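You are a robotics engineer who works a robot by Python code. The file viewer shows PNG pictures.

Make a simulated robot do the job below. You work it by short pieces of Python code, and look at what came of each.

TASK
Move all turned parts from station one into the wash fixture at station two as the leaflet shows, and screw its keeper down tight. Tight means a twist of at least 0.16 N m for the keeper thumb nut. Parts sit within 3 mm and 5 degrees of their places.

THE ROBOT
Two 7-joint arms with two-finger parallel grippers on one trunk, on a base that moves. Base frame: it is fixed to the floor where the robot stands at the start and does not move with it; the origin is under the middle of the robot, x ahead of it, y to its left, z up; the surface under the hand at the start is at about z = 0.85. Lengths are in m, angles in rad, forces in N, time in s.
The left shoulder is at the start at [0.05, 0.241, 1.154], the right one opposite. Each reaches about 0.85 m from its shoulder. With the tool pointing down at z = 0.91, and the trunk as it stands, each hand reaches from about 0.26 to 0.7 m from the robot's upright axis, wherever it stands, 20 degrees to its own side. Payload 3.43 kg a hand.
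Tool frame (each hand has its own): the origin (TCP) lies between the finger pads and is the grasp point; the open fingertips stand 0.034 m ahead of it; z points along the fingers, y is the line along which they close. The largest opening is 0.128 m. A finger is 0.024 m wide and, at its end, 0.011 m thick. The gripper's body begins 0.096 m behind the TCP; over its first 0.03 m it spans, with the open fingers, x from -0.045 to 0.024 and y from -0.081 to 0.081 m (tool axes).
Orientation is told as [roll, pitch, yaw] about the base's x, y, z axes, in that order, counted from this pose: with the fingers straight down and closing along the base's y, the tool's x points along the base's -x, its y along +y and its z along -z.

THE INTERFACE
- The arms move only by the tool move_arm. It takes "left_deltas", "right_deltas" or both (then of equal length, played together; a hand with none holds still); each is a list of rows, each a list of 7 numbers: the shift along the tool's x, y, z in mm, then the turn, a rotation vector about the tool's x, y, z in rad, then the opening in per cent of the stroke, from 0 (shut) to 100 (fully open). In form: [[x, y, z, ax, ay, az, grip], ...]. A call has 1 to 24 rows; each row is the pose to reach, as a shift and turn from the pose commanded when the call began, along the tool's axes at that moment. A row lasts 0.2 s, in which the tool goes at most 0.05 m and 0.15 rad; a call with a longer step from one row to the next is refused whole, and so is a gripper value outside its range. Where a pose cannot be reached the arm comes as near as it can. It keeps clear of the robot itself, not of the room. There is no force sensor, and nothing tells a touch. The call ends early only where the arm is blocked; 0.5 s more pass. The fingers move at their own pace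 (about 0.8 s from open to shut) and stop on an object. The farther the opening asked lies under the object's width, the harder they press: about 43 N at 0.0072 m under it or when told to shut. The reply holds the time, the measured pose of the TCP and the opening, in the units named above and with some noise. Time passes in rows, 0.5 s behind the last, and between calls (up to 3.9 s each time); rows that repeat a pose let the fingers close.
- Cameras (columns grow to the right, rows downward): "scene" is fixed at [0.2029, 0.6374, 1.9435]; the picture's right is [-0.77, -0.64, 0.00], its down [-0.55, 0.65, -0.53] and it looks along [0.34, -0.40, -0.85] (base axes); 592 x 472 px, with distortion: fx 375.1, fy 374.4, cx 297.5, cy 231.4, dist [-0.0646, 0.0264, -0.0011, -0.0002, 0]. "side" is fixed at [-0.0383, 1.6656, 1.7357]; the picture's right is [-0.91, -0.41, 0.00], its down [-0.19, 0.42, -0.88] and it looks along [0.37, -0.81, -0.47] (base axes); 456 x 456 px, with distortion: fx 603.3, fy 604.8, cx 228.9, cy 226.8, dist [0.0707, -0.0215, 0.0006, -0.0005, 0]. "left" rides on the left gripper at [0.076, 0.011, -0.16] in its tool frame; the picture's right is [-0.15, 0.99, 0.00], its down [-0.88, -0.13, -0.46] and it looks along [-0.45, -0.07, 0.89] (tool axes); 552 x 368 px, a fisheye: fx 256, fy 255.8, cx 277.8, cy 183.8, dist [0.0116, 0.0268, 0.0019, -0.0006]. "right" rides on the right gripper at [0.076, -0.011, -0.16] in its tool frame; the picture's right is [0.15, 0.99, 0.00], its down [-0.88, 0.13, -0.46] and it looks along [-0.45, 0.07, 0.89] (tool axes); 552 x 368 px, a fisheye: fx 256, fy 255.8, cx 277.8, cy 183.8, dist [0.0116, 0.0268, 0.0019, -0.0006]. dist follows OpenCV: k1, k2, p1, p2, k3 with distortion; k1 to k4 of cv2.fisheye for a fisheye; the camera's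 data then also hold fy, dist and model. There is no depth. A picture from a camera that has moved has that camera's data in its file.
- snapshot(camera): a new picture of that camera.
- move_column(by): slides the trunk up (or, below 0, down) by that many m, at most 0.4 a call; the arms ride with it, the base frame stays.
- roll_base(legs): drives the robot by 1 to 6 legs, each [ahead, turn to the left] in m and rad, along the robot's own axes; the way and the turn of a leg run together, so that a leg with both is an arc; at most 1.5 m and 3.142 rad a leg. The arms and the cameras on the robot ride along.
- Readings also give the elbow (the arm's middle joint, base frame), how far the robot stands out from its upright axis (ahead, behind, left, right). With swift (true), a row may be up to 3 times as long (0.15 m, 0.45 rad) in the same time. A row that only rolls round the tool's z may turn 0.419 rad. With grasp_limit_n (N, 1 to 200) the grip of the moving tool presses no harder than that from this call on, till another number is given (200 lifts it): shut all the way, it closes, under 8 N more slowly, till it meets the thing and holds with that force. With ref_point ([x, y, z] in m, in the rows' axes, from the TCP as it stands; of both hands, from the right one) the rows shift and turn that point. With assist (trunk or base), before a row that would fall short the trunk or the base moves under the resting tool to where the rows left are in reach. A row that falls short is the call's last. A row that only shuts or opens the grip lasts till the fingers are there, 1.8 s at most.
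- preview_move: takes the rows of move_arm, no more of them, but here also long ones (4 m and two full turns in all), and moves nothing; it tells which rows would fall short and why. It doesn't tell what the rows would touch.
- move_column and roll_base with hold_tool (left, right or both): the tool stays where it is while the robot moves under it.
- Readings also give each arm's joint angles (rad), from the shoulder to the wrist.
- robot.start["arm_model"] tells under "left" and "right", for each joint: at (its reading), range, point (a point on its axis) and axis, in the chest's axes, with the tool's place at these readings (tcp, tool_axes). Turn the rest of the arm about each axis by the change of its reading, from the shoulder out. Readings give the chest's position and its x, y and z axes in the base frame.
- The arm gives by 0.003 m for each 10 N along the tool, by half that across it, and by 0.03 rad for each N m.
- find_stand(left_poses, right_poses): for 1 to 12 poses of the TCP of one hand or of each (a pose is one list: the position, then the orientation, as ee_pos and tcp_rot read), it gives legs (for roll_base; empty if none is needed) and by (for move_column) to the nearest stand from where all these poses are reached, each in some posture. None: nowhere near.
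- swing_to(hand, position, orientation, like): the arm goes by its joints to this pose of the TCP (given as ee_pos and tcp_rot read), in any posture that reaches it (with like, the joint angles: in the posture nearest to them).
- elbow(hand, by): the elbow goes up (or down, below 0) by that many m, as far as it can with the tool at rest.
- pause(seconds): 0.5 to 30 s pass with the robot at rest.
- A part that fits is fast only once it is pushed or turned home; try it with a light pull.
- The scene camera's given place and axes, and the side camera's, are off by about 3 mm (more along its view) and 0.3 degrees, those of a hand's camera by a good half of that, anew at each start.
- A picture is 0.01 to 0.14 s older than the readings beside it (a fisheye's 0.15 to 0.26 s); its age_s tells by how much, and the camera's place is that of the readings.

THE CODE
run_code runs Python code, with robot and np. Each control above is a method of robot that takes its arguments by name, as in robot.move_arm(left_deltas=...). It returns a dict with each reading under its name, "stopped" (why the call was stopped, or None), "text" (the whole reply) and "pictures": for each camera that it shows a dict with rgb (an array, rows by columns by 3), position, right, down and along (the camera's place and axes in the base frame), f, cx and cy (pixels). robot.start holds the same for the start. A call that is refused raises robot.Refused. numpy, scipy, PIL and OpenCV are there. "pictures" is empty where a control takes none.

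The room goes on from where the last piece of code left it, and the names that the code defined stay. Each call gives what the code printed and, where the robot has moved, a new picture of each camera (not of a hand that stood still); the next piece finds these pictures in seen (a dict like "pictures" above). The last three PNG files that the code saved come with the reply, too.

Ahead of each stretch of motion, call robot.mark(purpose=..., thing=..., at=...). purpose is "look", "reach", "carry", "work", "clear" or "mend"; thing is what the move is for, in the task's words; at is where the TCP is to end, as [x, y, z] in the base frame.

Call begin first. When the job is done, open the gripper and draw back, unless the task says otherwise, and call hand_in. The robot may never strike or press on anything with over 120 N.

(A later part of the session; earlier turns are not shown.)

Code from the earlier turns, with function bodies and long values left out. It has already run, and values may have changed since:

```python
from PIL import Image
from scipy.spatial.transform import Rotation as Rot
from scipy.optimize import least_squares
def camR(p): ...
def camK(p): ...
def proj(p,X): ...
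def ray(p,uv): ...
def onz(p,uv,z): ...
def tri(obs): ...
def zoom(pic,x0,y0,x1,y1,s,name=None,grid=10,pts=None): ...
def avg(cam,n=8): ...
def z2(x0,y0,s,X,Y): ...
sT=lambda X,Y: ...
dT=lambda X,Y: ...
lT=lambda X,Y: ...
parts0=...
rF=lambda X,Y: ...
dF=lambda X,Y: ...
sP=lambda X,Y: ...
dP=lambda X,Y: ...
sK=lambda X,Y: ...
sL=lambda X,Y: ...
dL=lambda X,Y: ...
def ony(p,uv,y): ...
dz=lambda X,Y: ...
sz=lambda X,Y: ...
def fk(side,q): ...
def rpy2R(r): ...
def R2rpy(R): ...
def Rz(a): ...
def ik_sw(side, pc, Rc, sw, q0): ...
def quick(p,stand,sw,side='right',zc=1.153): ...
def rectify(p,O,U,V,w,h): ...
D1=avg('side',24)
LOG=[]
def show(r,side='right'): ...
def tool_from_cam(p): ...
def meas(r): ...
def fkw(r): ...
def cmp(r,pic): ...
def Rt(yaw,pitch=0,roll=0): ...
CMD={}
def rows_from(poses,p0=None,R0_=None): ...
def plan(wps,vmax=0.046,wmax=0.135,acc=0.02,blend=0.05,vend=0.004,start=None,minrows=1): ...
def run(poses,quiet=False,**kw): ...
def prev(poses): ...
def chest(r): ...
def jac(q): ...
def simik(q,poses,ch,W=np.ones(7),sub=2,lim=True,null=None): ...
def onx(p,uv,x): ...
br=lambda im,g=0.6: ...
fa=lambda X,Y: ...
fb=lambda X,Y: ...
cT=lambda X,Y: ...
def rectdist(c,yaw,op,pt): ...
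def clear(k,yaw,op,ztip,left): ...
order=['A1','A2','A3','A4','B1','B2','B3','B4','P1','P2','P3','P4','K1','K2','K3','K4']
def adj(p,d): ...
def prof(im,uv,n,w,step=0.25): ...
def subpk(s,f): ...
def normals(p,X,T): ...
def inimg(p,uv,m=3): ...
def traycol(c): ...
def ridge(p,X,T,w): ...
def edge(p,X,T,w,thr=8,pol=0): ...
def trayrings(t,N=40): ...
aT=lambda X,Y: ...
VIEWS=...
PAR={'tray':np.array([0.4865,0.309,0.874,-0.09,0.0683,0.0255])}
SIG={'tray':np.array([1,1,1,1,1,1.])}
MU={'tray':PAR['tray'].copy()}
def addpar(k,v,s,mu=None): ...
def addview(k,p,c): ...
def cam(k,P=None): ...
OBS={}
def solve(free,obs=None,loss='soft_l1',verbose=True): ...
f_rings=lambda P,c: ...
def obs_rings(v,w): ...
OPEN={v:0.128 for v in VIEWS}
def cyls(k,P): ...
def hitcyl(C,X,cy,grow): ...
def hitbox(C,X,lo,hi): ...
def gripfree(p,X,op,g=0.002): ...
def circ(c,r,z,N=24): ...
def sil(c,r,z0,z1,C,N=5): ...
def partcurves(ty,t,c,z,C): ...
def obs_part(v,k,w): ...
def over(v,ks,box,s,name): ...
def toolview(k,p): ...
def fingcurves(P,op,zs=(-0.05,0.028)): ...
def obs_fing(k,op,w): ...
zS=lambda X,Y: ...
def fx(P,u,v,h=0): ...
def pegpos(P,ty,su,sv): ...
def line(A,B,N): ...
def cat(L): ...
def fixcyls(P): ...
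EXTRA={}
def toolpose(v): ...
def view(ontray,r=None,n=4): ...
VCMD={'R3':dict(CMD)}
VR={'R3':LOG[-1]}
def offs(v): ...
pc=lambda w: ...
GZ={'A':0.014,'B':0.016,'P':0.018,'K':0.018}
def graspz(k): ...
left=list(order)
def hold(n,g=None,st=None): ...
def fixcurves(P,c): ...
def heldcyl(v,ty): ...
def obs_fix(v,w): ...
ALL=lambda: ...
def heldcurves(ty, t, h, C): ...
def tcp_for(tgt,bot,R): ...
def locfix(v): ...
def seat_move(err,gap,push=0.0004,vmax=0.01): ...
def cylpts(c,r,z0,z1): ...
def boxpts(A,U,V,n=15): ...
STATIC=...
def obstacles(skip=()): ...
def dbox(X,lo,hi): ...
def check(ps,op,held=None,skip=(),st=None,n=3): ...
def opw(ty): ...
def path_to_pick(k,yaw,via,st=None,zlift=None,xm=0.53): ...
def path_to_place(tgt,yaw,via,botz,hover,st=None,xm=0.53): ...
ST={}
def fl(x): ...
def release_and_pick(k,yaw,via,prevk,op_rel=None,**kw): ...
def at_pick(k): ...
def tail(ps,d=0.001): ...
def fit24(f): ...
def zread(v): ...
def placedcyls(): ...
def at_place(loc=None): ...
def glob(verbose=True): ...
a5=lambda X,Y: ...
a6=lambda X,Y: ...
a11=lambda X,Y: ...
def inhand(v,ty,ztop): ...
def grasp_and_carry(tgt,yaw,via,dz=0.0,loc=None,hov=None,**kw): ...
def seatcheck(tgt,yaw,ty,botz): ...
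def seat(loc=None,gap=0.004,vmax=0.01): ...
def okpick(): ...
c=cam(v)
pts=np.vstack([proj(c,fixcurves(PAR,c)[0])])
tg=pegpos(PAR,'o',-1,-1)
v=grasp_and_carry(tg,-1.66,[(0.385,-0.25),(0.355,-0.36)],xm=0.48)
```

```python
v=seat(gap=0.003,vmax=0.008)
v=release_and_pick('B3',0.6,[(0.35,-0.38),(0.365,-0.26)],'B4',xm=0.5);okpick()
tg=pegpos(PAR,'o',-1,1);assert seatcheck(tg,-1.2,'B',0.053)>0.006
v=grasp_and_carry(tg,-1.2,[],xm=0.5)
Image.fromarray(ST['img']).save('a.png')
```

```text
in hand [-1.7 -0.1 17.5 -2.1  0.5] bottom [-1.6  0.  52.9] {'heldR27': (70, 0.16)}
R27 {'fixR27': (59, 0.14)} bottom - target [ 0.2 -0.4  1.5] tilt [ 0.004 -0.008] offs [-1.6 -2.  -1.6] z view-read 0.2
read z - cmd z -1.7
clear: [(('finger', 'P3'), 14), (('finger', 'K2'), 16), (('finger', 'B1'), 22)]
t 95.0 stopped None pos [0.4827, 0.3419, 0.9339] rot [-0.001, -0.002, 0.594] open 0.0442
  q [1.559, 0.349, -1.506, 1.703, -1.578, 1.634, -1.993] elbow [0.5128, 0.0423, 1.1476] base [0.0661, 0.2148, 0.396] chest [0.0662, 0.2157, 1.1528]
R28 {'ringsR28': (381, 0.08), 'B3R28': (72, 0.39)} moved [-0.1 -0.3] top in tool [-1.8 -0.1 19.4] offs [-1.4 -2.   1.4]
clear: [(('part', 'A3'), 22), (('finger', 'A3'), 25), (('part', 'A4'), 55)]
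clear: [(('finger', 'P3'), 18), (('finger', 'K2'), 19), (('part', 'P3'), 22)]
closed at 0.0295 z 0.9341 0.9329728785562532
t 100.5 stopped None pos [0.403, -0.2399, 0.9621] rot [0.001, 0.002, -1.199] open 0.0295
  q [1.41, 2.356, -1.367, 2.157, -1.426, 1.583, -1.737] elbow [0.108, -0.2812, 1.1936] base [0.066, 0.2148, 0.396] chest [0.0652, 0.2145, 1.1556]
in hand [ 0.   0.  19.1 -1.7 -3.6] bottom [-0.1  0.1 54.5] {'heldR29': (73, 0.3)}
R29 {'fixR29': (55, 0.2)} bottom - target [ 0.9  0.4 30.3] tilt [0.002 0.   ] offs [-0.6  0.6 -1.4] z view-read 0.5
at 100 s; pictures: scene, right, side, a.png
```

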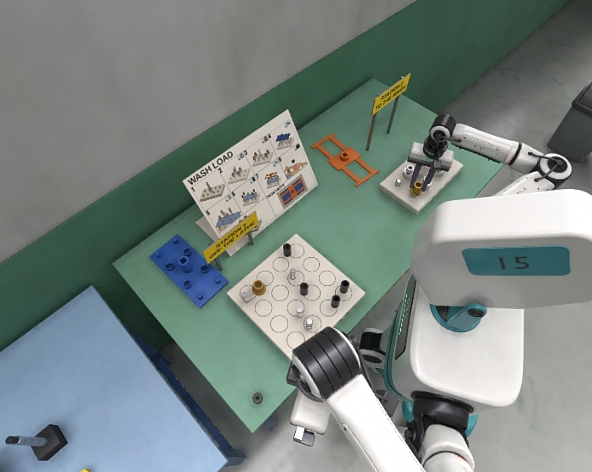

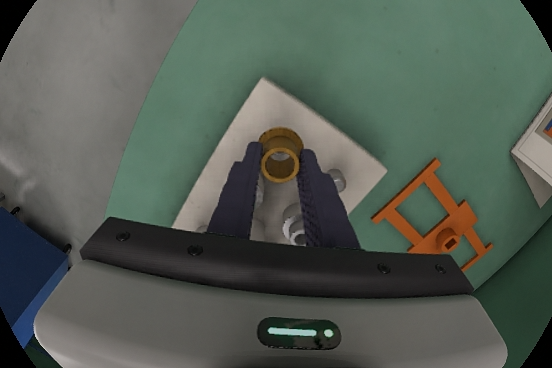

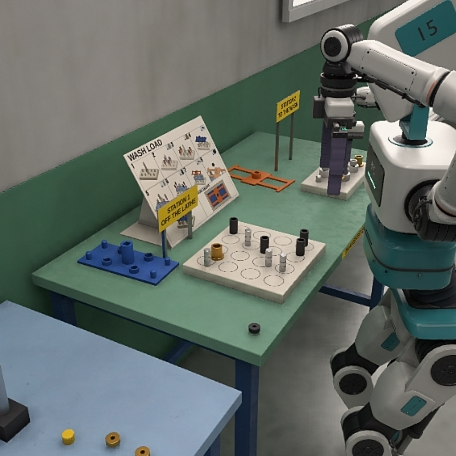

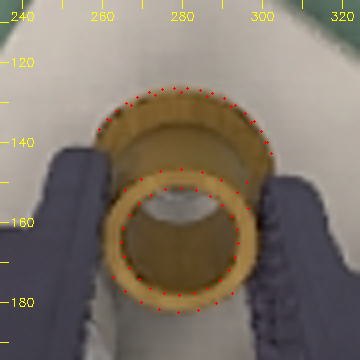

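```python
v=seat()
v=release_and_pick('B2',0.85,[],'B3',xm=0.5);okpick()
tg=pegpos(PAR,'o',1,1);assert seatcheck(tg,-1.3,'B',0.053)>0.006
v=grasp_and_carry(tg,-1.3,[],xm=0.53)
Image.fromarray(ST['img']).save('a.png')
```

```text
in hand [ 0.  -0.1 19.3 -4.3  4.2] bottom [ 0.2  0.1 54.7] {'heldR30': (70, 0.21)}
R30 {'fixR30': (59, 0.25)} bottom - target [ 0.3 -0.5  1.6] tilt [0.007 0.006] offs [-0.6 -0.1 -1. ] z view-read -0.2
read z - cmd z -0.7
clear: [(('finger', 'P2'), 20), (('finger', 'A3'), 25), (('finger', 'P1'), 54)]
t 107.1 stopped None pos [0.5783, 0.3694, 0.9302] rot [0.002, 0.002, 0.847] open 0.0445
  q [1.559, 0.236, -1.511, 1.237, -1.599, 1.62, -2.597] elbow [0.5053, 0.076, 1.1534] base [0.066, 0.2148, 0.396] chest [0.0652, 0.2146, 1.1553]
R31 {'ringsR31': (317, 0.08), 'B2R31': (77, 0.34)} moved [-0.2 -0.2] top in tool [-1.  -1.2 20. ] offs [-1.4 -1.   2. ]
clear: [(('finger', 'B3'), 20), (('part', 'A4'), 22), (('finger', 'A4'), 28)]
clear: [(('finger', 'P2'), 20), (('part', 'P2'), 21), (('part', 'A4'), 24)]
closed at 0.0294 z 0.931 0.9317796196419261
t 113.2 stopped None pos [0.4761, -0.2493, 0.9637] rot [0.0, 0.003, -1.301] open 0.0294
  q [1.41, 2.11, -1.337, 1.932, -1.456, 1.632, -1.614] elbow [0.18, -0.297, 1.1805] base [0.066, 0.2148, 0.396] chest [0.0662, 0.2136, 1.152]
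in hand [ -0.4  -1.1  20.6   1.5 -30.6] bottom [-1.5 -1.2 56. ] {'heldR32': (39, 0.33)}
R32 {'fixR32': (57, 0.11)} bottom - target [-0.1 -4.  30.5] tilt [ 0.006 -0.026] offs [-0.8 -2.2 -0.4] z view-read 0.7
at 113 s; pictures: scene, right, side, a.png
```

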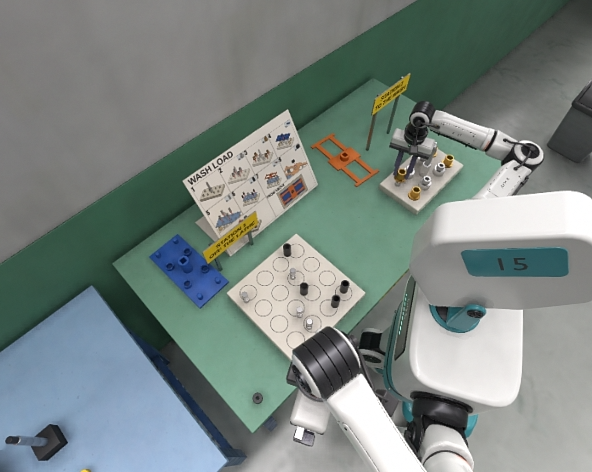

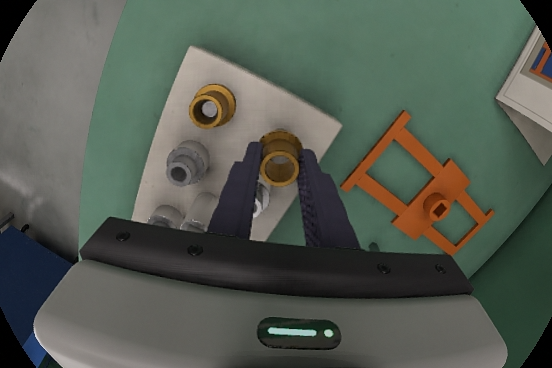

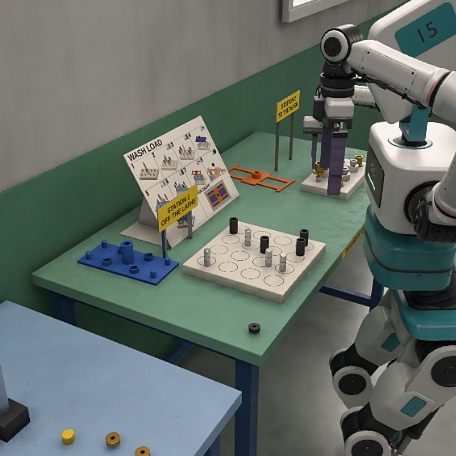

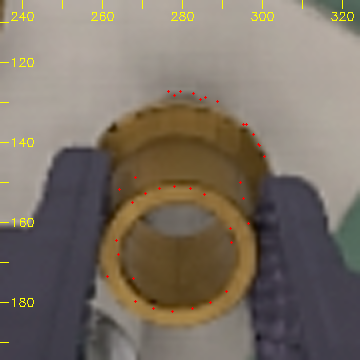

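```python
def inhand(v,ty,ztop):
    tv='T'+v;toolview(tv,VIEWS[v][0]);hk='h_'+v;t=PAR['t'+ty];best=None
    fn=lambda P,c:heldcurves(ty,P['t'+ty],P[hk],c['position'])
    for x0 in(-0.0045,-0.003,-0.0015,0,0.0015,0.003):
        addpar(hk,[x0,0,ztop,0,0],[0.004,0.0007,0.001,0.01,0.015],mu=[0,0,ztop,0,0])
        for w in(1.6,1.2,1.0):
            c=cam(tv);X,T,Xl,Cl=fn(PAR,c);m,n,ok=edge(c,X,T,w,thr=3)
            for cy in [(np.zeros(2),t[0],0,t[2])]+([(np.zeros(2),t[3],0,t[4])] if ty in'AB' else []): ok&=~hitcyl(Cl,Xl,cy,-0.0003)
            hh=OPEN[v]/2+PAR['fing'][0]-0.0022
            for s in(-1,1):
                ys=sorted([s*hh,s*(hh+0.014)]);ok&=~hitbox(c['position'],X,[-0.013,ys[0],-0.1],[0.013,ys[1],0.036])
            OBS['held'+v]=(tv,[hk,'t'+ty],fn,np.where(ok)[0],m[ok],n[ok],0.6);e=solve([hk],verbose=0)
        if not e: continue
        nn,md=e['held'+v];sc=nn/(1+md)
        if best is None or sc>best[0]:best=(sc,PAR[hk].copy(),OBS['held'+v],e)
    PAR[hk],OBS['held'+v],e=best[1:]
    h=PAR[hk];ax=Rot.from_rotvec([h[3],h[4],0]).apply([0,0,1.]);bot=h[:3]+ax*t[2]
    img=over(tv,['held'],(235,105,325,195),4,None);OBS.pop('held'+v)
    print('in hand',(h*1000).round(1),'bottom',(bot*1000).round(1),e)
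    return bot,ax,img
v=at_place();c=cam(v);pts=proj(c,fixcurves(PAR,c)[0])
Image.fromarray(np.hstack([ST['img'],zoom(br(VIEWS[v][0]['rgb'],0.8),170,40,350,220,2,None,pts=pts)])).save('a.png')
```

```text
in hand [-3.   0.2 18.5  1.  -1.8] bottom [-3.   0.2 53.9] {'heldR33': (64, 0.31)}
R33 {'fixR33': (57, 0.13)} bottom - target [ 1.7 -5.1 32.6] tilt [-0.001  0.002] offs [-0.7 -2.2 -0.4] z view-read 0.7
at 113 s; pictures: a.png
```

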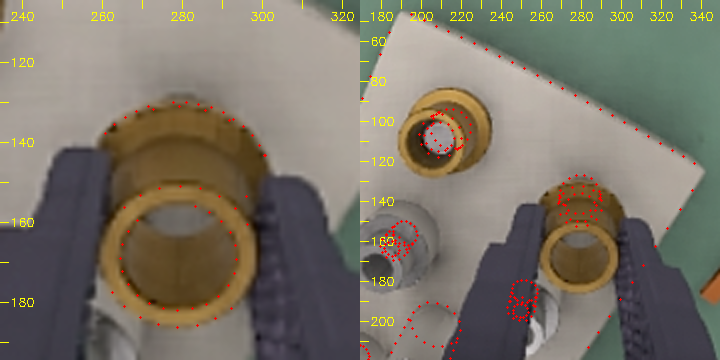

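```python
v=seat(gap=0.003,vmax=0.007)
```

```text
in hand [-2.4  0.1 17.7  3.1  3. ] bottom [-2.3 -0.  53.1] {'heldR34': (65, 0.27)}
R34 {'fixR34': (48, 0.16)} bottom - target [ 0.1 -0.8  3.3] tilt [0.001 0.   ] offs [-0.6 -3.3 -0.3] z view-read 0.1
read z - cmd z -0.4
at 115 s; pictures: scene, right, side
```

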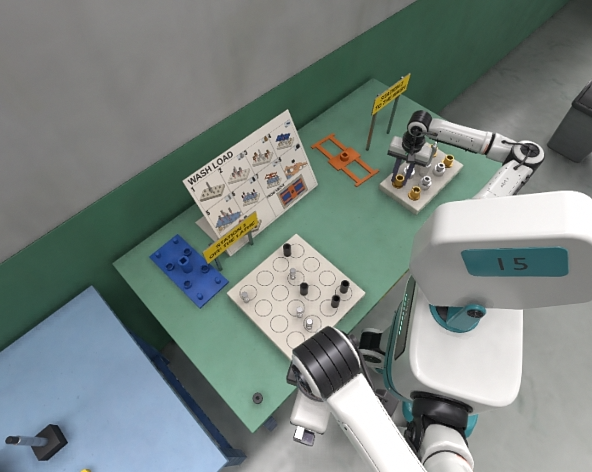

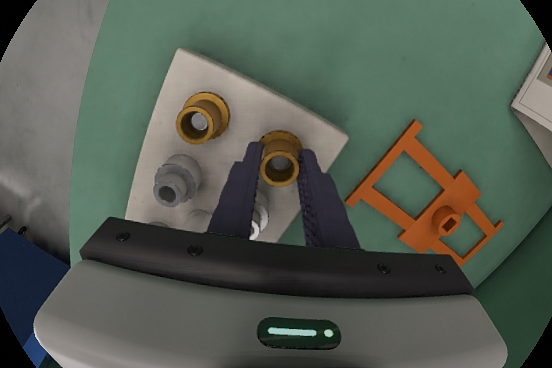

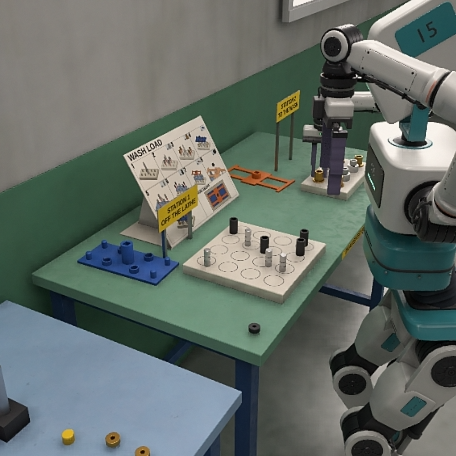

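```python
D2=avg('side',8);S3=avg('scene',8);addview('S3',S3,'scene');addview('D2',D2,'side')
a=zoom(D2,320,230,456,456,4);b=zoom(D1,320,230,456,456,4);Image.fromarray(np.hstack([a,b])).save('a.png')
a=zoom(S3,140,195,275,315,7,'b.png')
a=zoom(D2,70,175,215,295,7,'c.png')
```

```text
at 115 s; pictures: a.png, b.png, c.png
```

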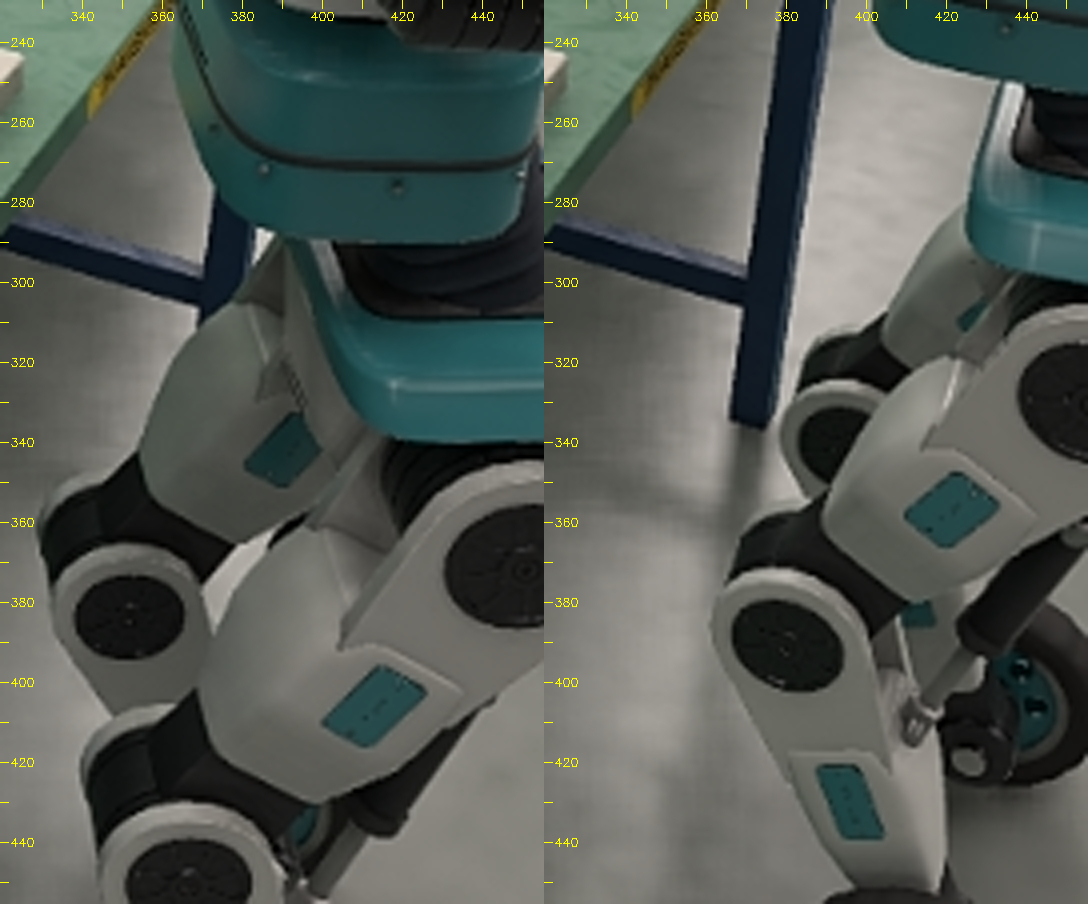

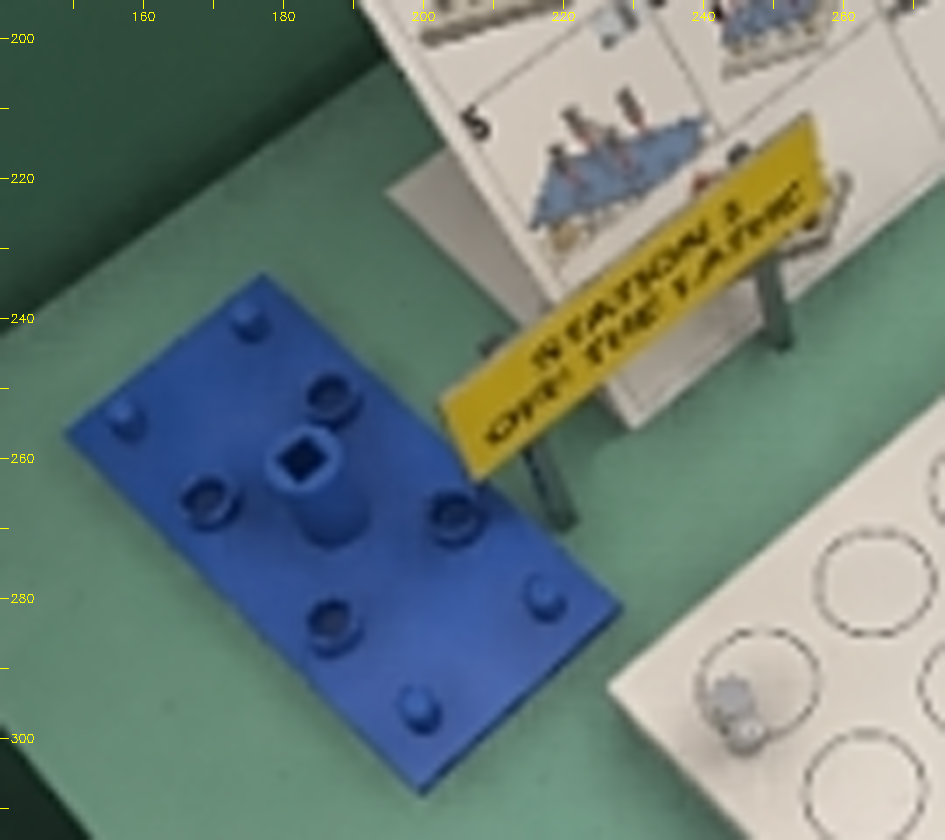

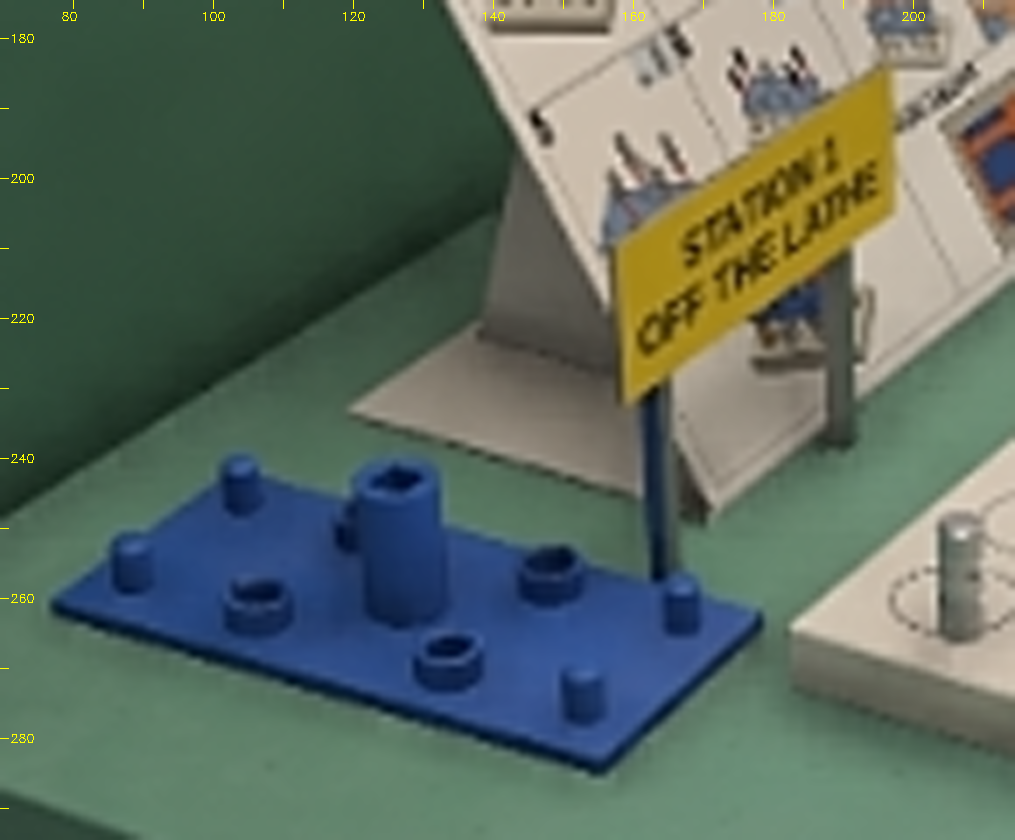

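```python
t=PAR['tray'];tc=lambda u,v_:t[:3]+Rz(t[3])@[u,v_,0]
print(Rz(-t[3])@(onz(cam('R3'),[aT(135,697),aT(1306,438)],t[2])-t[:3]).T)
Xs=[np.r_[PAR[k],t[2]+PAR['t'+k[0]][2]] for k in order];us=[parts0[k][1][1] for k in order]
d=PAR['fd'];Xs+=[fx(PAR,-d[0],-d[1]),fx(PAR,-d[0],d[1]),fx(PAR,d[0],-d[1]),fx(PAR,d[0],d[1])];us+=[dF(922,207),dF(762,378),dF(672,158),dF(485,322)]
Xs=np.array(Xs);us=np.array(us)
f=lambda x:np.r_[(proj(adj(D1,x),Xs)-us).ravel()/0.3,x/SIG['side']]
PAR['side']=least_squares(f,np.zeros(6),x_scale=0.001).x;print(PAR['side']*1000,np.abs(f(PAR['side'])[:-6]*0.3).max())
zb=lambda X,Y:z2(140,195,7,X,Y);zc_=lambda X,Y:z2(70,175,7,X,Y)
for nm,a,b in [('sign top left',(440,400),(614,241)),('sign bottom left',(474,483),(623,405)),('sign top right',(810,112),(892,66)),('leg foot',(566,526),(664,590)),('leg2 foot',(781,346),(842,445)),('c1',(65,433),(50,602)),('c2',(420,793),(601,765)),('c3',(624,605),(764,616)),('hub',(303,459),(396,477)),('peg1',(123,412),(131,541)),('peg2',(418,706),(584,675)),('peg3',(543,594),(681,581)),('peg4',(249,314),(241,463)),('sock1',(208,498),(257,590)),('sock2',(331,621),(449,645)),('sock3',(454,513),(551,557))]:
    print(nm,tri([(cam('S3'),zb(*a)),(cam('D2'),zc_(*b))]))
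def torobot(p,b):
    q=dict(p);R=Rz(-b[2]);q['position']=R@(p['position']-[b[0],b[1],0])
    for k in('right','down','along'):q[k]=R@p[k]
    return q
za=lambda X,Y:z2(320,230,4,X,Y);c0=torobot(cam('D2'),[0,0,0]);c1=torobot(cam('D2'),[0.0655,0.214,0.393])
for nm,a,b in [('patch',(952-544,510),(374,705)),('knee',(788-544,646),(187,886)),('hip',(1093-544,400),(526,570))]: print(nm,tri([(c0,za(*a)),(c1,za(*b))]))
print('pelvis',ony(c1,[za(420,400),za(420,440),za(350,390)],0.13),ony(c0,[za(1040-544,190),za(1040-544,272),za(968-544,220)],0.13))
```

```text
[[ 0.147  -0.1487]
 [-0.1489  0.1467]
 [ 0.      0.    ]]
[-0.1142  2.8489 -2.4198 -2.1446  4.8877  0.2551] 0.4884336198251731
sign top left (array([0.7283, 0.4252, 1.0198]), [array([-0., -0.]), array([0., 0.])])
sign bottom left (array([0.7274, 0.4272, 0.95  ]), [array([-0., -0.]), array([0., 0.])])
sign top right (array([0.7114, 0.2267, 1.0162]), [array([0.3, 0.2]), array([-0.3, -0.1])])
leg foot (array([0.7338, 0.3933, 0.8461]), [array([-0.1, -0.1]), array([0.1, 0. ])])
leg2 foot (array([0.7213, 0.2613, 0.85  ]), [array([0., 0.]), array([-0.1, -0. ])])
c1 (array([0.9453, 0.5146, 0.8549]), [array([-0., -0.]), array([0., 0.])])
c2 (array([0.6855, 0.5258, 0.854 ]), [array([0., 0.]), array([-0., -0.])])
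c3 (array([0.681 , 0.4056, 0.8539]), [array([0., 0.]), array([-0., -0.])])
hub (array([0.8124, 0.4608, 0.9153]), [array([-0., -0.]), array([0., 0.])])
peg1 (array([0.9187, 0.4927, 0.8774]), [array([-0.2, -0.1]), array([0.2, 0.1])])
peg2 (array([0.7062, 0.5015, 0.8746]), [array([0.1, 0. ]), array([-0.1, -0. ])])
peg3 (array([0.7028, 0.4302, 0.8778]), [array([-0.3, -0.1]), array([0.3, 0.1])])
peg4 (array([0.9158, 0.4201, 0.8763]), [array([-0.4, -0.2]), array([0.5, 0.2])])
sock1 (array([0.858 , 0.495 , 0.8708]), [array([-0.2, -0.1]), array([0.3, 0.1])])
sock2 (array([0.7679, 0.4988, 0.8708]), [array([-0., -0.]), array([0., 0.])])
sock3 (array([0.7647, 0.4274, 0.8724]), [array([-0.1, -0.1]), array([0.1, 0.1])])
patch (array([0.0162, 0.1903, 0.5868]), [array([ 0., -0.]), array([-0.,  0.])])
knee (array([0.1155, 0.1788, 0.4087]), [array([-0.2,  0.3]), array([ 0.1, -0.4])])
hip (array([-0.0582,  0.1978,  0.7115]), [array([-0.4,  0.7]), array([ 0.3, -0.9])])
pelvis [[-0.0001  0.13    0.7848]
 [-0.0047  0.13    0.7534]
 [ 0.0443  0.13    0.7912]] [[ 0.0007  0.13    0.8267]
 [-0.0095  0.13    0.7616]
 [ 0.043   0.13    0.7903]]
at 115 s; pictures: none, as the robot has not moved
```

```python
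STATIC['sign1']=np.vstack([boxpts([0.711,0.226,0.95],[0.017,0.201,0],[0,0,0.07]),cylpts([0.734,0.393],0.007,0.85,1.02),cylpts([0.7213,0.2613],0.007,0.85,1.02)])
for p in([0.812,0.461,0.927],[0.80,0.515,0.99],[0.70,0.53,1.05],[0.45,0.48,1.07]):
    print(p,[(sw,np.round(quick(p,(0.066,0.215,1.35),sw)[1],2)) for sw in(0.8,1.5)])
op=opw('B');st=(CMD['p'],CMD['R'],pc(op))
ps=fit24(lambda vm,ac:plan([(np.r_[CMD['p'][:2],1.02],CMD['R'],pc(op)),([0.61,-0.154,1.10],Rt(-0.954),pc(0.055))],start=st,vmax=vm,acc=ac))
check(ps,0.055,skip=['B2'],st=st);pr=prev(ps)['text'];assert 'every row' in pr
robot.mark(purpose='clear',thing='brass bush',at=fl(CMD['p']))
run(hold(1,pc(op)),quiet=True)
robot.mark(purpose='reach',thing='blue plate',at=[0.812,0.461,0.927])
r=run(ps)
vB=view(left);EXTRA[vB]=placedcyls()
def base_turn(a):
    r0=LOG[-1];b0=np.array(r0['robot x, y, heading']);r=robot.roll_base(legs=[[0,a]]);LOG.append(r);b1=np.array(r['robot x, y, heading'])
    Rr=Rz(b1[2]-b0[2]);CMD['p']=np.r_[b1[:2],0]+Rr@(CMD['p']-np.r_[b0[:2],0]);CMD['R']=Rr@CMD['R'];show(r)
    print('cmd',CMD['p'],R2rpy(CMD['R']));return r
r=base_turn(0.94)
v=view(left);cmp(r,VIEWS[v][0])
```

```text
[0.812, 0.461, 0.927] [(0.8, array([2.26, 1.09, 0.84, 1.3 ])), (1.5, array([1.73, 1.29, 0.84, 1.56]))]
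[0.8, 0.515, 0.99] [(0.8, array([2.18, 0.94, 0.65, 1.47])), (1.5, array([1.89, 1.09, 0.65, 1.67]))]
[0.7, 0.53, 1.05] [(0.8, array([2.59, 0.84, 1.11, 1.43])), (1.5, array([2.23, 1.14, 1.11, 1.75]))]
[0.45, 0.48, 1.07] [(0.8, array([3.01, 0.68, 1.97, 1.28])), (1.5, array([2.43, 1.15, 1.97, 1.76]))]
clear: [(('finger', 'B3'), 16), (('finger', 'A4'), 33), (('finger', 'A3'), 39)]
9 rows; every row is in reach
t 118.3 stopped None pos [0.6084, -0.1534, 1.1001] rot [-0.001, 0.002, -0.955] open 0.0554
  q [-0.014, 1.911, 0.232, 1.499, -1.236, 1.801, -1.785] elbow [0.3316, -0.2498, 1.2632] base [0.0661, 0.2148, 0.396] chest [0.0644, 0.2145, 1.1543]
t 121.3 stopped None pos [0.6768, 0.4566, 1.1005] rot [-0.002, 0.002, 0.02] open 0.0554
  q [-0.016, 1.911, 0.232, 1.497, -1.236, 1.799, -1.785] elbow [0.6005, 0.1759, 1.2636] base [0.0663, 0.2121, 1.363] chest [0.0646, 0.2145, 1.1543]
cmd [0.6787 0.4504 1.1   ] [0.    0.    0.013]
   cam [0.6765 0.4585 1.1   ] [-0.0011  0.0025  0.0198]
   read [0.6768 0.4566 1.1005] [-0.002  0.002  0.02 ]
   fk [0.6748 0.4573 1.0995] [-0.0005  0.0028  0.0171]
at 121 s; pictures: scene, right, left, side
```

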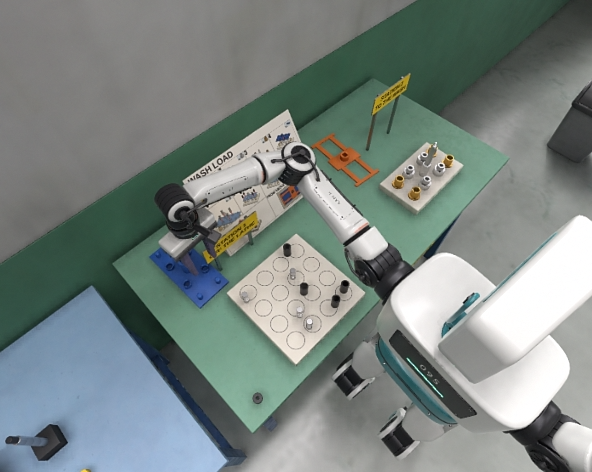

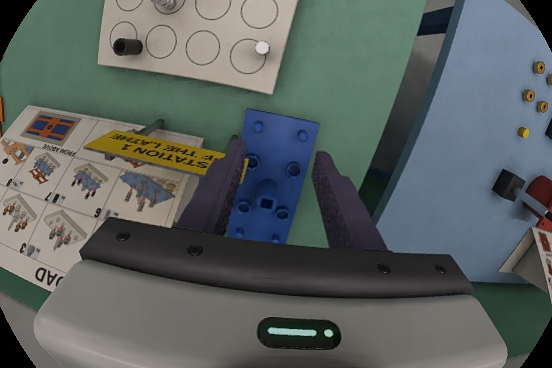

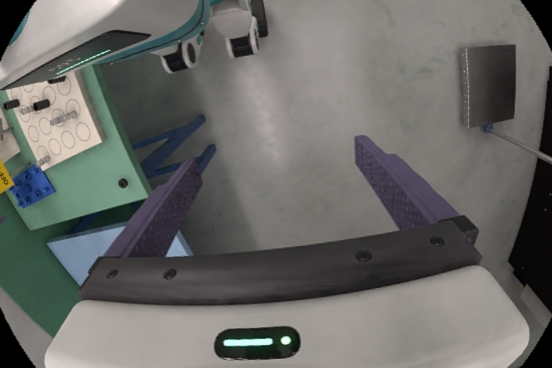

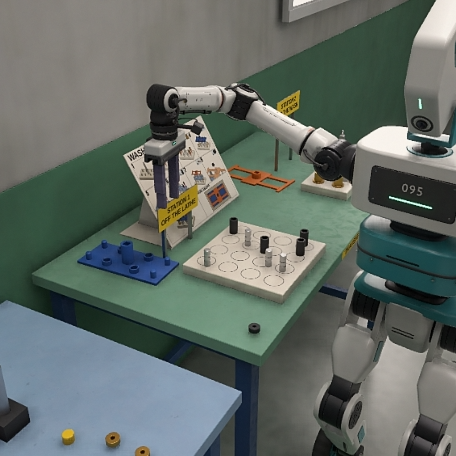

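```python
def resync(v):
    r=VR[v];L=[tool_from_cam(VIEWS[v][0]),meas(r),fkw(r)]
    yaw=np.mean([R2rpy(R)[2] for p,R in L]);p=np.mean([p for p,R in L],0);return p,yaw
pB,yB=resync(vB);p1,y1=resync(v);cB=VCMD[vB];dy=y1-yB
CMD['p']=p1+Rz(dy)@(cB['p']-pB);CMD['R']=Rz(dy)@cB['R'];VCMD[v]=dict(CMD);print(CMD['p'],R2rpy(CMD['R']))
SIG['v'+v]=np.array([0.0012]*3+[0.002]*3)
for w in(2.5,1.5):
    obs_rings(v,w);print(solve(['v'+v],verbose=2))
addpar('pl',[0.8124,0.4608,0.854,0,0,-0.042],[0.01,0.01,0.003,1e-5,1e-5,0.05])
addpar('pd',[0.13,0.06,0.045,0.036,0.107,0.013,0.009,0.016,0.008,0.018,0.016,0.0615,0.0087,0.005,0.022],[0.003]*15)
# hx,hy,sock u,v,peg u, sock r out,in,h, peg r,h, hub r,h, hole half, peg top r, peg top h
def poseR(x): return Rot.from_euler('xyz',x[3:6]).as_matrix()
def platelocal(d,C):
    cs=[np.array([su*d[0],sv*d[1],0]) for su,sv in[(1,1),(-1,1),(-1,-1),(1,-1)]];L=[line(cs[i],cs[(i+1)%4],12 if i%2 else 26) for i in range(4)];cy=[]
    for su in(1,-1):
        for sv in(1,-1):
            q=[su*d[2],sv*d[3]];L+=[circ(q,d[5],d[7],16),circ(q,d[6],d[7],16),circ(q,d[5],0,12)];cy.append((np.array(q),d[5],0,d[7]))
            q=[su*d[4],sv*d[3]];L+=[circ(q,d[8],0,12),sil(q,d[8],0,d[9],C,3),circ(q,d[13],d[14],8),circ(q,d[8],d[9],8)];cy.append((np.array(q),d[8],0,d[9]))
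    q=[0,0];L+=[circ(q,d[10],d[11],28),circ(q,d[10],0,20),sil(q,d[10],0,d[11],C,5)];cy.append((np.zeros(2),d[10],0,d[11]))
    cs=[np.array([su*d[12],sv*d[12],d[11]]) for su,sv in[(1,1),(-1,1),(-1,-1),(1,-1)]];L+=[line(cs[i],cs[(i+1)%4],5) for i in range(4)]
    return cat(L)+(cy,)
def bodycurves(loc,x,d,C):
    R=poseR(x);Cl=R.T@(C-x[:3]);X,T,cy=loc(d,Cl);return X@R.T+x[:3],T@R.T,X,Cl,cy
def obs_body(v,loc,pk,dk,w,thr=3,extra=None,name=None,held=False):
    fn=lambda P,c:bodycurves(loc,P[pk],P[dk],c['position'])
    c=cam(v);X,T,Xl,Cl,cys=fn(PAR,c);m,n,ok=edge(c,X,T,w,thr=thr)
    for cy in cys: ok&=~hitcyl(Cl,Xl,cy,-0.0004)
    for cy in EXTRA.get(v,[]): ok&=~hitcyl(c['position'],X,cy,0.0015)
    if VIEWS[v][1]=='right': ok&=gripfree(c,X,OPEN[v],0.001)
    if extra: ok&=extra(c,X,m)
    OBS[(name or pk)+v]=(v,[pk,dk],fn,np.where(ok)[0],m[ok],n[ok],0.8)
def nosign(c,X,m):
    return ~(hitbox(c['position'],X,[0.71,0.22,0.945],[0.735,0.432,1.025])|hitcyl(c['position'],X,(np.array([0.734,0.393]),0.008,0.85,1.02),0.001))
vP=v
for w in(2,1.5,1.2):
    for vv in(vP,'S3','D2'):obs_body(vv,platelocal,'pl','pd',w if vv==vP else 1.0,extra=nosign)
    e=solve(['pl','pd'],verbose=w<1.3)
print(e);over(vP,['pl'],(215,100,335,250),6,'a.png');
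```

```text
[0.6775 0.4583 1.0999] [0.     0.     0.0191]
vR36 [ 0.06 -0.9   0.59  0.54  0.39 -0.13] +- [0.58 0.6  0.6  1.66 1.45 1.16]
{'ringsR36': (200, 0.07)}
vR36 [ 0.06 -0.93  0.62  0.51  0.39 -0.17] +- [0.58 0.6  0.6  1.66 1.45 1.16]
{'ringsR36': (201, 0.07)}
pl [812.34 461.06 856.14  -0.    -0.   -41.58] +- [0.18 0.11 0.29 0.01 0.01 1.43]
pd [128.93  60.18  44.8   36.04 107.12   9.99   9.49  14.35   7.42  19.78  16.64  58.57   8.79   5.68  18.59] +- [0.36 0.22 0.19 0.14 0.24 0.18 0.19 0.39 0.19 0.64 0.2  0.47 0.28 0.3  0.7 ]
{'plR36': (280, 0.25), 'plS3': (355, 0.22), 'plD2': (348, 0.2)}
at 121 s; pictures: a.png
```

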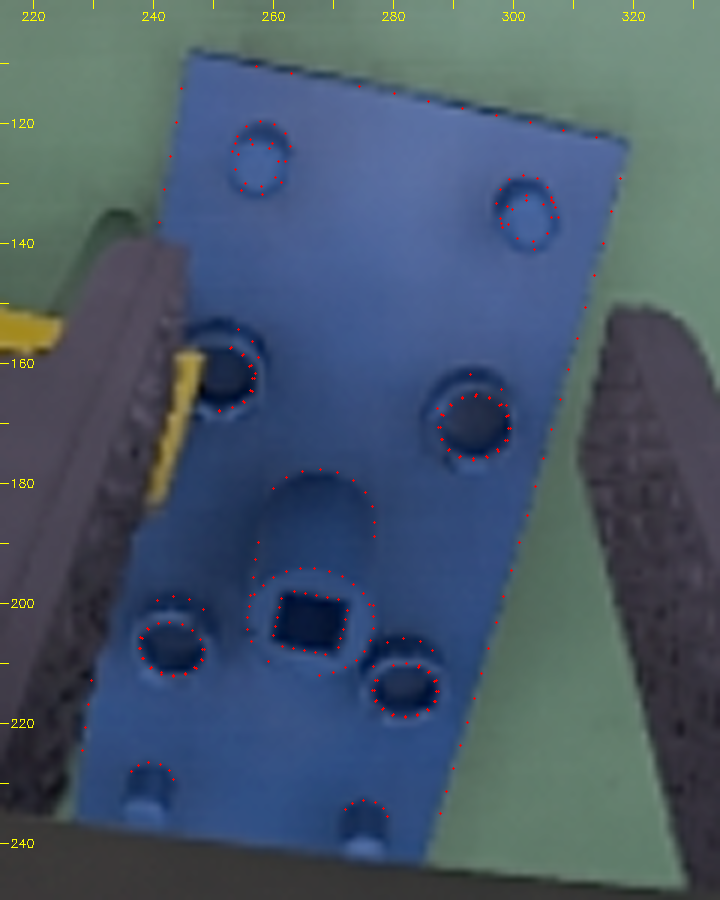

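```python
g=np.array([*PAR['pl'][:2],0.923]);o=offs(vP)[0];print(o)
g=g-np.array([-0.001,0,0])
ps=tail(plan([(np.r_[g[:2],1.095],Rt(-0.0416),None),(g,None,None)],blend=0.06,vmax=0.035,acc=0.012))
check(ps,0.055);pr=prev(ps)['text'];assert 'every row' in pr
st=ps[-1]
ps_out=plan([([0.812,0.465,0.945],None,0),([0.80,0.515,0.985],None,0),([0.69,0.53,1.05],None,0),([0.46,0.48,1.07],None,0)],start=st,vmax=0.04,acc=0.012)
prev(ps+ps_out)
r=run(ps);v=view(left);vG=v;SIG['v'+v]=np.array([0.0012]*3+[0.002]*3)
PAR['pd'][5]=0.013
for w in(2.5,1.5,1.2):
    obs_body(v,platelocal,'pl','pd',w,extra=nosign);e=solve(['v'+v],verbose=0)
print(e);p,R=toolpose(v);print('hub top in tool',R.T@(PAR['pl'][:3]+[0,0,PAR['pd'][11]]-p)*1000,offs(v))
c=cam(v);zoom(br(VIEWS[v][0]['rgb']),170,0,400,250,4,'a.png',pts=proj(c,bodycurves(platelocal,PAR['pl'],PAR['pd'],c['position'])[0]));
```

```text
[-0.0017  0.0002 -0.0009]
clear: [(('body', 'sign1'), 38), (('finger', 'sign1'), 42), (('body', 'leaflet'), 51)]
12 rows; every row is in reach
27 rows; every row is in reach
t 124.0 stopped None pos [0.8114, 0.4592, 0.9214] rot [0.0, 0.003, -0.043] open 0.0554
  q [-0.752, 1.909, 0.304, 0.983, -1.087, 1.33, -2.206] elbow [0.6151, 0.2388, 1.221] base [0.0663, 0.2121, 1.363] chest [0.0644, 0.2145, 1.1543]
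{'plR37': (218, 0.3)}
hub top in tool [-1.1571  0.8597  6.5943] (array([-0.0022, -0.0008, -0.0017]), array([0.0027, 0.0016, 0.0021]))
at 124 s; pictures: scene, right, side, a.png
```

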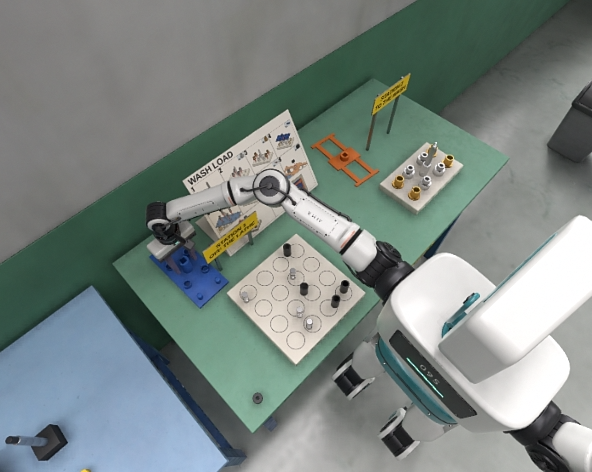

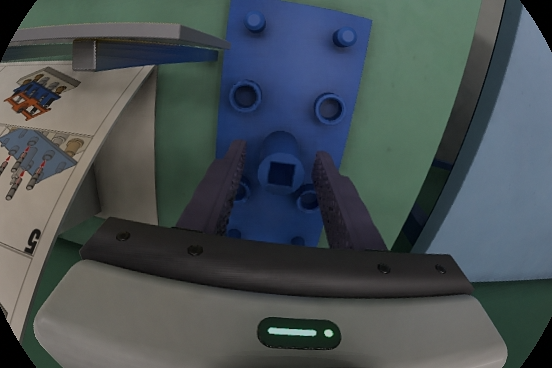

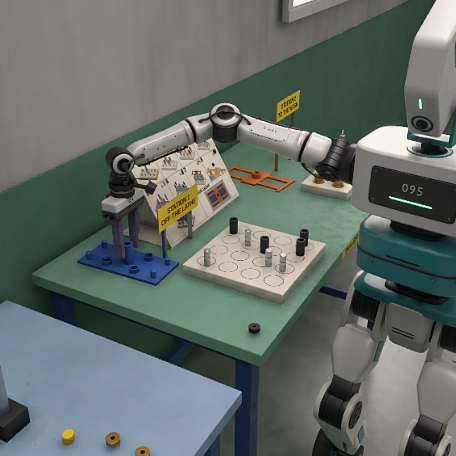

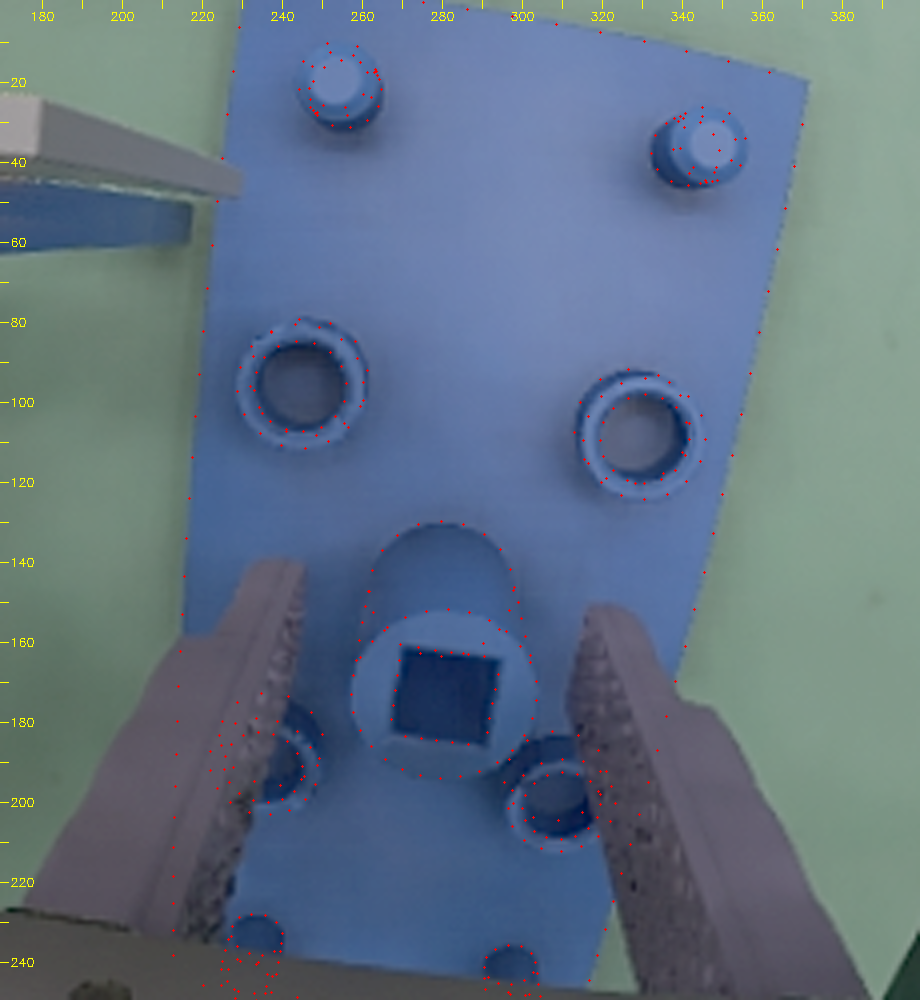

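```python
PAR['pd'][[5,6,7,8,9,11,13,14]]=[0.013,0.0092,0.014,0.008,0.017,0.06,0.005,0.02];MU['pd']=PAR['pd'].copy();SIG['pd'][:]=0.0015
for w in(2,1.5,1.2):
    for vv in(vP,vG,'S3','D2'):obs_body(vv,platelocal,'pl','pd',w if vv[0]=='R' else 1.0,extra=nosign)
    e=solve(['pl','pd','v'+vG,'v'+vP],verbose=w<1.3)
print(e);p,R=toolpose(vG);dG=R.T@(PAR['pl'][:3]-p);print('plate in tool',dG*1000)
st=(CMD['p']+CMD['R']@[dG[0],dG[1],0],CMD['R'],0);x,y,z=st[0]
ps=tail(plan([([x,y+0.004,0.945],None,0),([0.80,0.515,0.985],None,0),([0.69,0.53,1.05],None,0),([0.46,0.48,1.07],None,0)],start=st,vmax=0.04,acc=0.01))
def platepts(p,R):
    d=PAR['pd'];X=boxpts([-d[0],-d[1],0],[2*d[0],0,0],[0,2*d[1],0],25);X=np.vstack([X+[0,0,0.006],X+[0,0,-0.02]])
    return (X+[0,0,dG[2]])@R.T+p
from scipy.spatial import cKDTree
def check_big(ps,fn,skip=()):
    O={k:cKDTree(x) for k,x in obstacles(skip).items()};out={}
    for i,(p,R,g) in enumerate(ps):
        X=fn(p,R)
        for k,T in O.items():
            d=T.query(X)[0].min()
            if d<out.get(k,(1,0))[0]:out[k]=(d,i)
    L=sorted(out.items(),key=lambda x:x[1][0])[:4];print('big clear',[(k,round(d*1000),i) for k,(d,i) in L]);return L[0][1][0]
check_big(ps,platepts);print(np.array([q[0] for q in ps]).round(3)[:10]);pr=prev(ps)['text'];assert 'every row' in pr
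robot.mark(purpose='carry',thing='blue plate',at=[0.43,-0.35,1.008])
r=run([(st[0],st[1],CMD['g']),st],quiet=True,grasp_limit_n=30);print(r['right_opening']);assert abs(r['right_opening']-0.033)<0.004
r=run(ps);v=view(left);vC=v
```

```text
pl [812.84 460.99 856.51  -0.     0.   -41.92] +- [0.23 0.19 0.3  0.01 0.01 1.32]
pd [129.6   60.03  45.03  35.97 106.87  13.16   9.71  12.84   8.02  19.23  16.76  57.9    8.87   5.    20.  ] +- [0.27 0.15 0.13 0.1  0.2  0.1  0.11 0.34 0.11 0.54 0.11 0.37 0.14 1.5  1.5 ]
{'ringsR36': (201, 0.07), 'plR36': (234, 0.2), 'plS3': (305, 0.21), 'plD2': (298, 0.16), 'plR37': (230, 0.19)}
plate in tool [-1.431   0.7175 64.5129]
big clear [('sign1', 8, 0), ('P2', 50, 4), ('leaflet', 72, 0), ('P4', 87, 15)]
[[0.815 0.464 0.934]
 [0.812 0.474 0.951]
 [0.805 0.497 0.97 ]
 [0.783 0.516 0.994]
 [0.75  0.522 1.015]
 [0.715 0.526 1.034]
 [0.678 0.525 1.048]
 [0.64  0.519 1.054]
 [0.601 0.511 1.058]
 [0.563 0.502 1.061]]
16 rows; every row is in reach
0.0331
t 130.0 stopped None pos [0.4569, 0.4785, 1.0727] rot [0.0, 0.003, -0.043] open 0.0333
  q [-0.129, 2.133, 0.398, 2.103, -0.974, 1.478, -1.079] elbow [0.5725, 0.1999, 1.3219] base [0.0663, 0.2122, 1.363] chest [0.0647, 0.2146, 1.1548]
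at 130 s; pictures: scene, right, side
```

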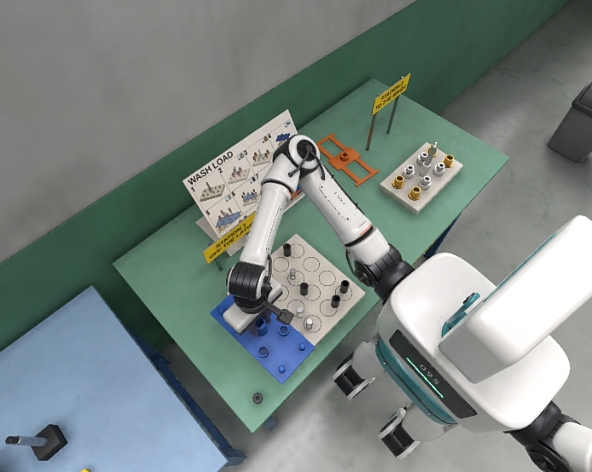

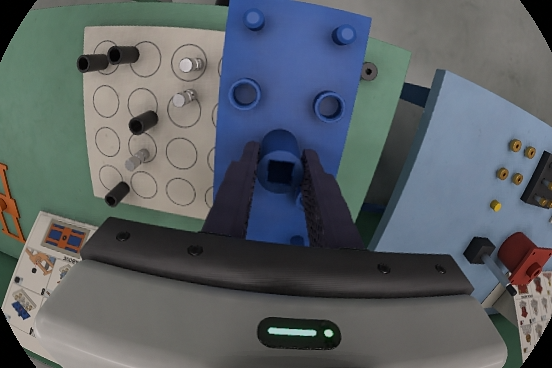

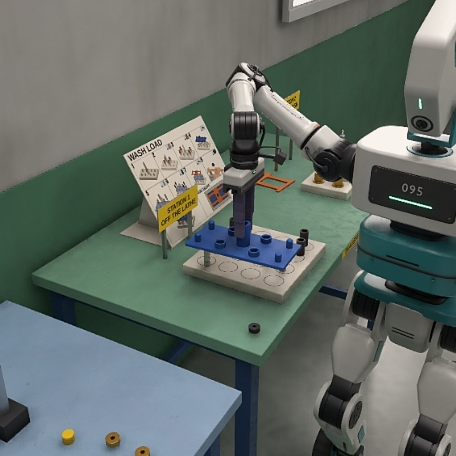

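```python
def rebase(v0,v1):
    p0,y0=resync(v0);p1,y1=resync(v1);c=VCMD[v0];dy=y1-y0
    CMD['p']=p1+Rz(dy)@(c['p']-p0);CMD['R']=Rz(dy)@c['R'];VCMD[v1]=dict(CMD);print('cmd',CMD['p'],R2rpy(CMD['R']))
def inhand_body(v,loc,dk,x0,sig=None):
    tv='T'+v;toolview(tv,VIEWS[v][0]);OPEN[tv]=OPEN[v];hk='h_'+v;addpar(hk,x0,sig or [0.003,0.003,0.002,0.02,0.02,0.05])
    for w in(3,2,1.5,1.2):
        c=cam(tv);fn=lambda P,c:bodycurves(loc,P[hk],P[dk],c['position']);X,T,Xl,Cl,cys=fn(PAR,c);m,n,ok=edge(c,X,T,w,thr=3)
        for cy in cys: ok&=~hitcyl(Cl,Xl,cy,-0.0004)
        ok&=gripfree(VIEWS[tv][0],X,OPEN[v],0.001)
        OBS['held'+v]=(tv,[hk,dk],fn,np.where(ok)[0],m[ok],n[ok],0.8);e=solve([hk],verbose=0)
    img=over(tv,['held'],(150,0,410,250),3,None);OBS.pop('held'+v);print('in hand',(PAR[hk][:3]*1000).round(1),PAR[hk][3:].round(4),e)
    return PAR[hk].copy(),img
hP,img=inhand_body(vC,platelocal,'pd',[0,0,dG[2],np.pi,0,0]);Image.fromarray(img).save('a.png')
r=robot.roll_base(legs=[[0,-0.96]]);LOG.append(r);show(r);assert not r['stopped']
r=robot.move_column(by=0.06);LOG.append(r);show(r);print(r['trunk travel left (down, up)'])
v=view(left);rebase(vC,v);vD=v;CH=chest(r)
```

```text
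in hand [ 0.1 -0.2 64.2] [ 3.1438 -0.001   0.0022] {'heldR38': (215, 0.22)}
t 133.2 stopped None pos [0.5035, 0.0348, 1.0704] rot [0.001, 0.004, -1.024] open 0.0333
  q [-0.129, 2.133, 0.398, 2.101, -0.974, 1.478, -1.079] elbow [0.335, -0.2155, 1.3235] base [0.0639, 0.2099, 0.385] chest [0.0648, 0.2143, 1.1548]
t 134.5 stopped None pos [0.5033, 0.0354, 1.1299] rot [0.001, 0.004, -1.024] open 0.0333
  q [-0.129, 2.133, 0.394, 2.101, -0.974, 1.477, -1.08] elbow [0.337, -0.2178, 1.3825] base [0.0639, 0.21, 0.385] chest [0.0659, 0.2133, 1.2134]
[-0.386, 0.015]
cmd [0.5058 0.0326 1.1279] [ 0.      0.     -1.0247]
at 134 s; pictures: scene, right, left, side, a.png
```

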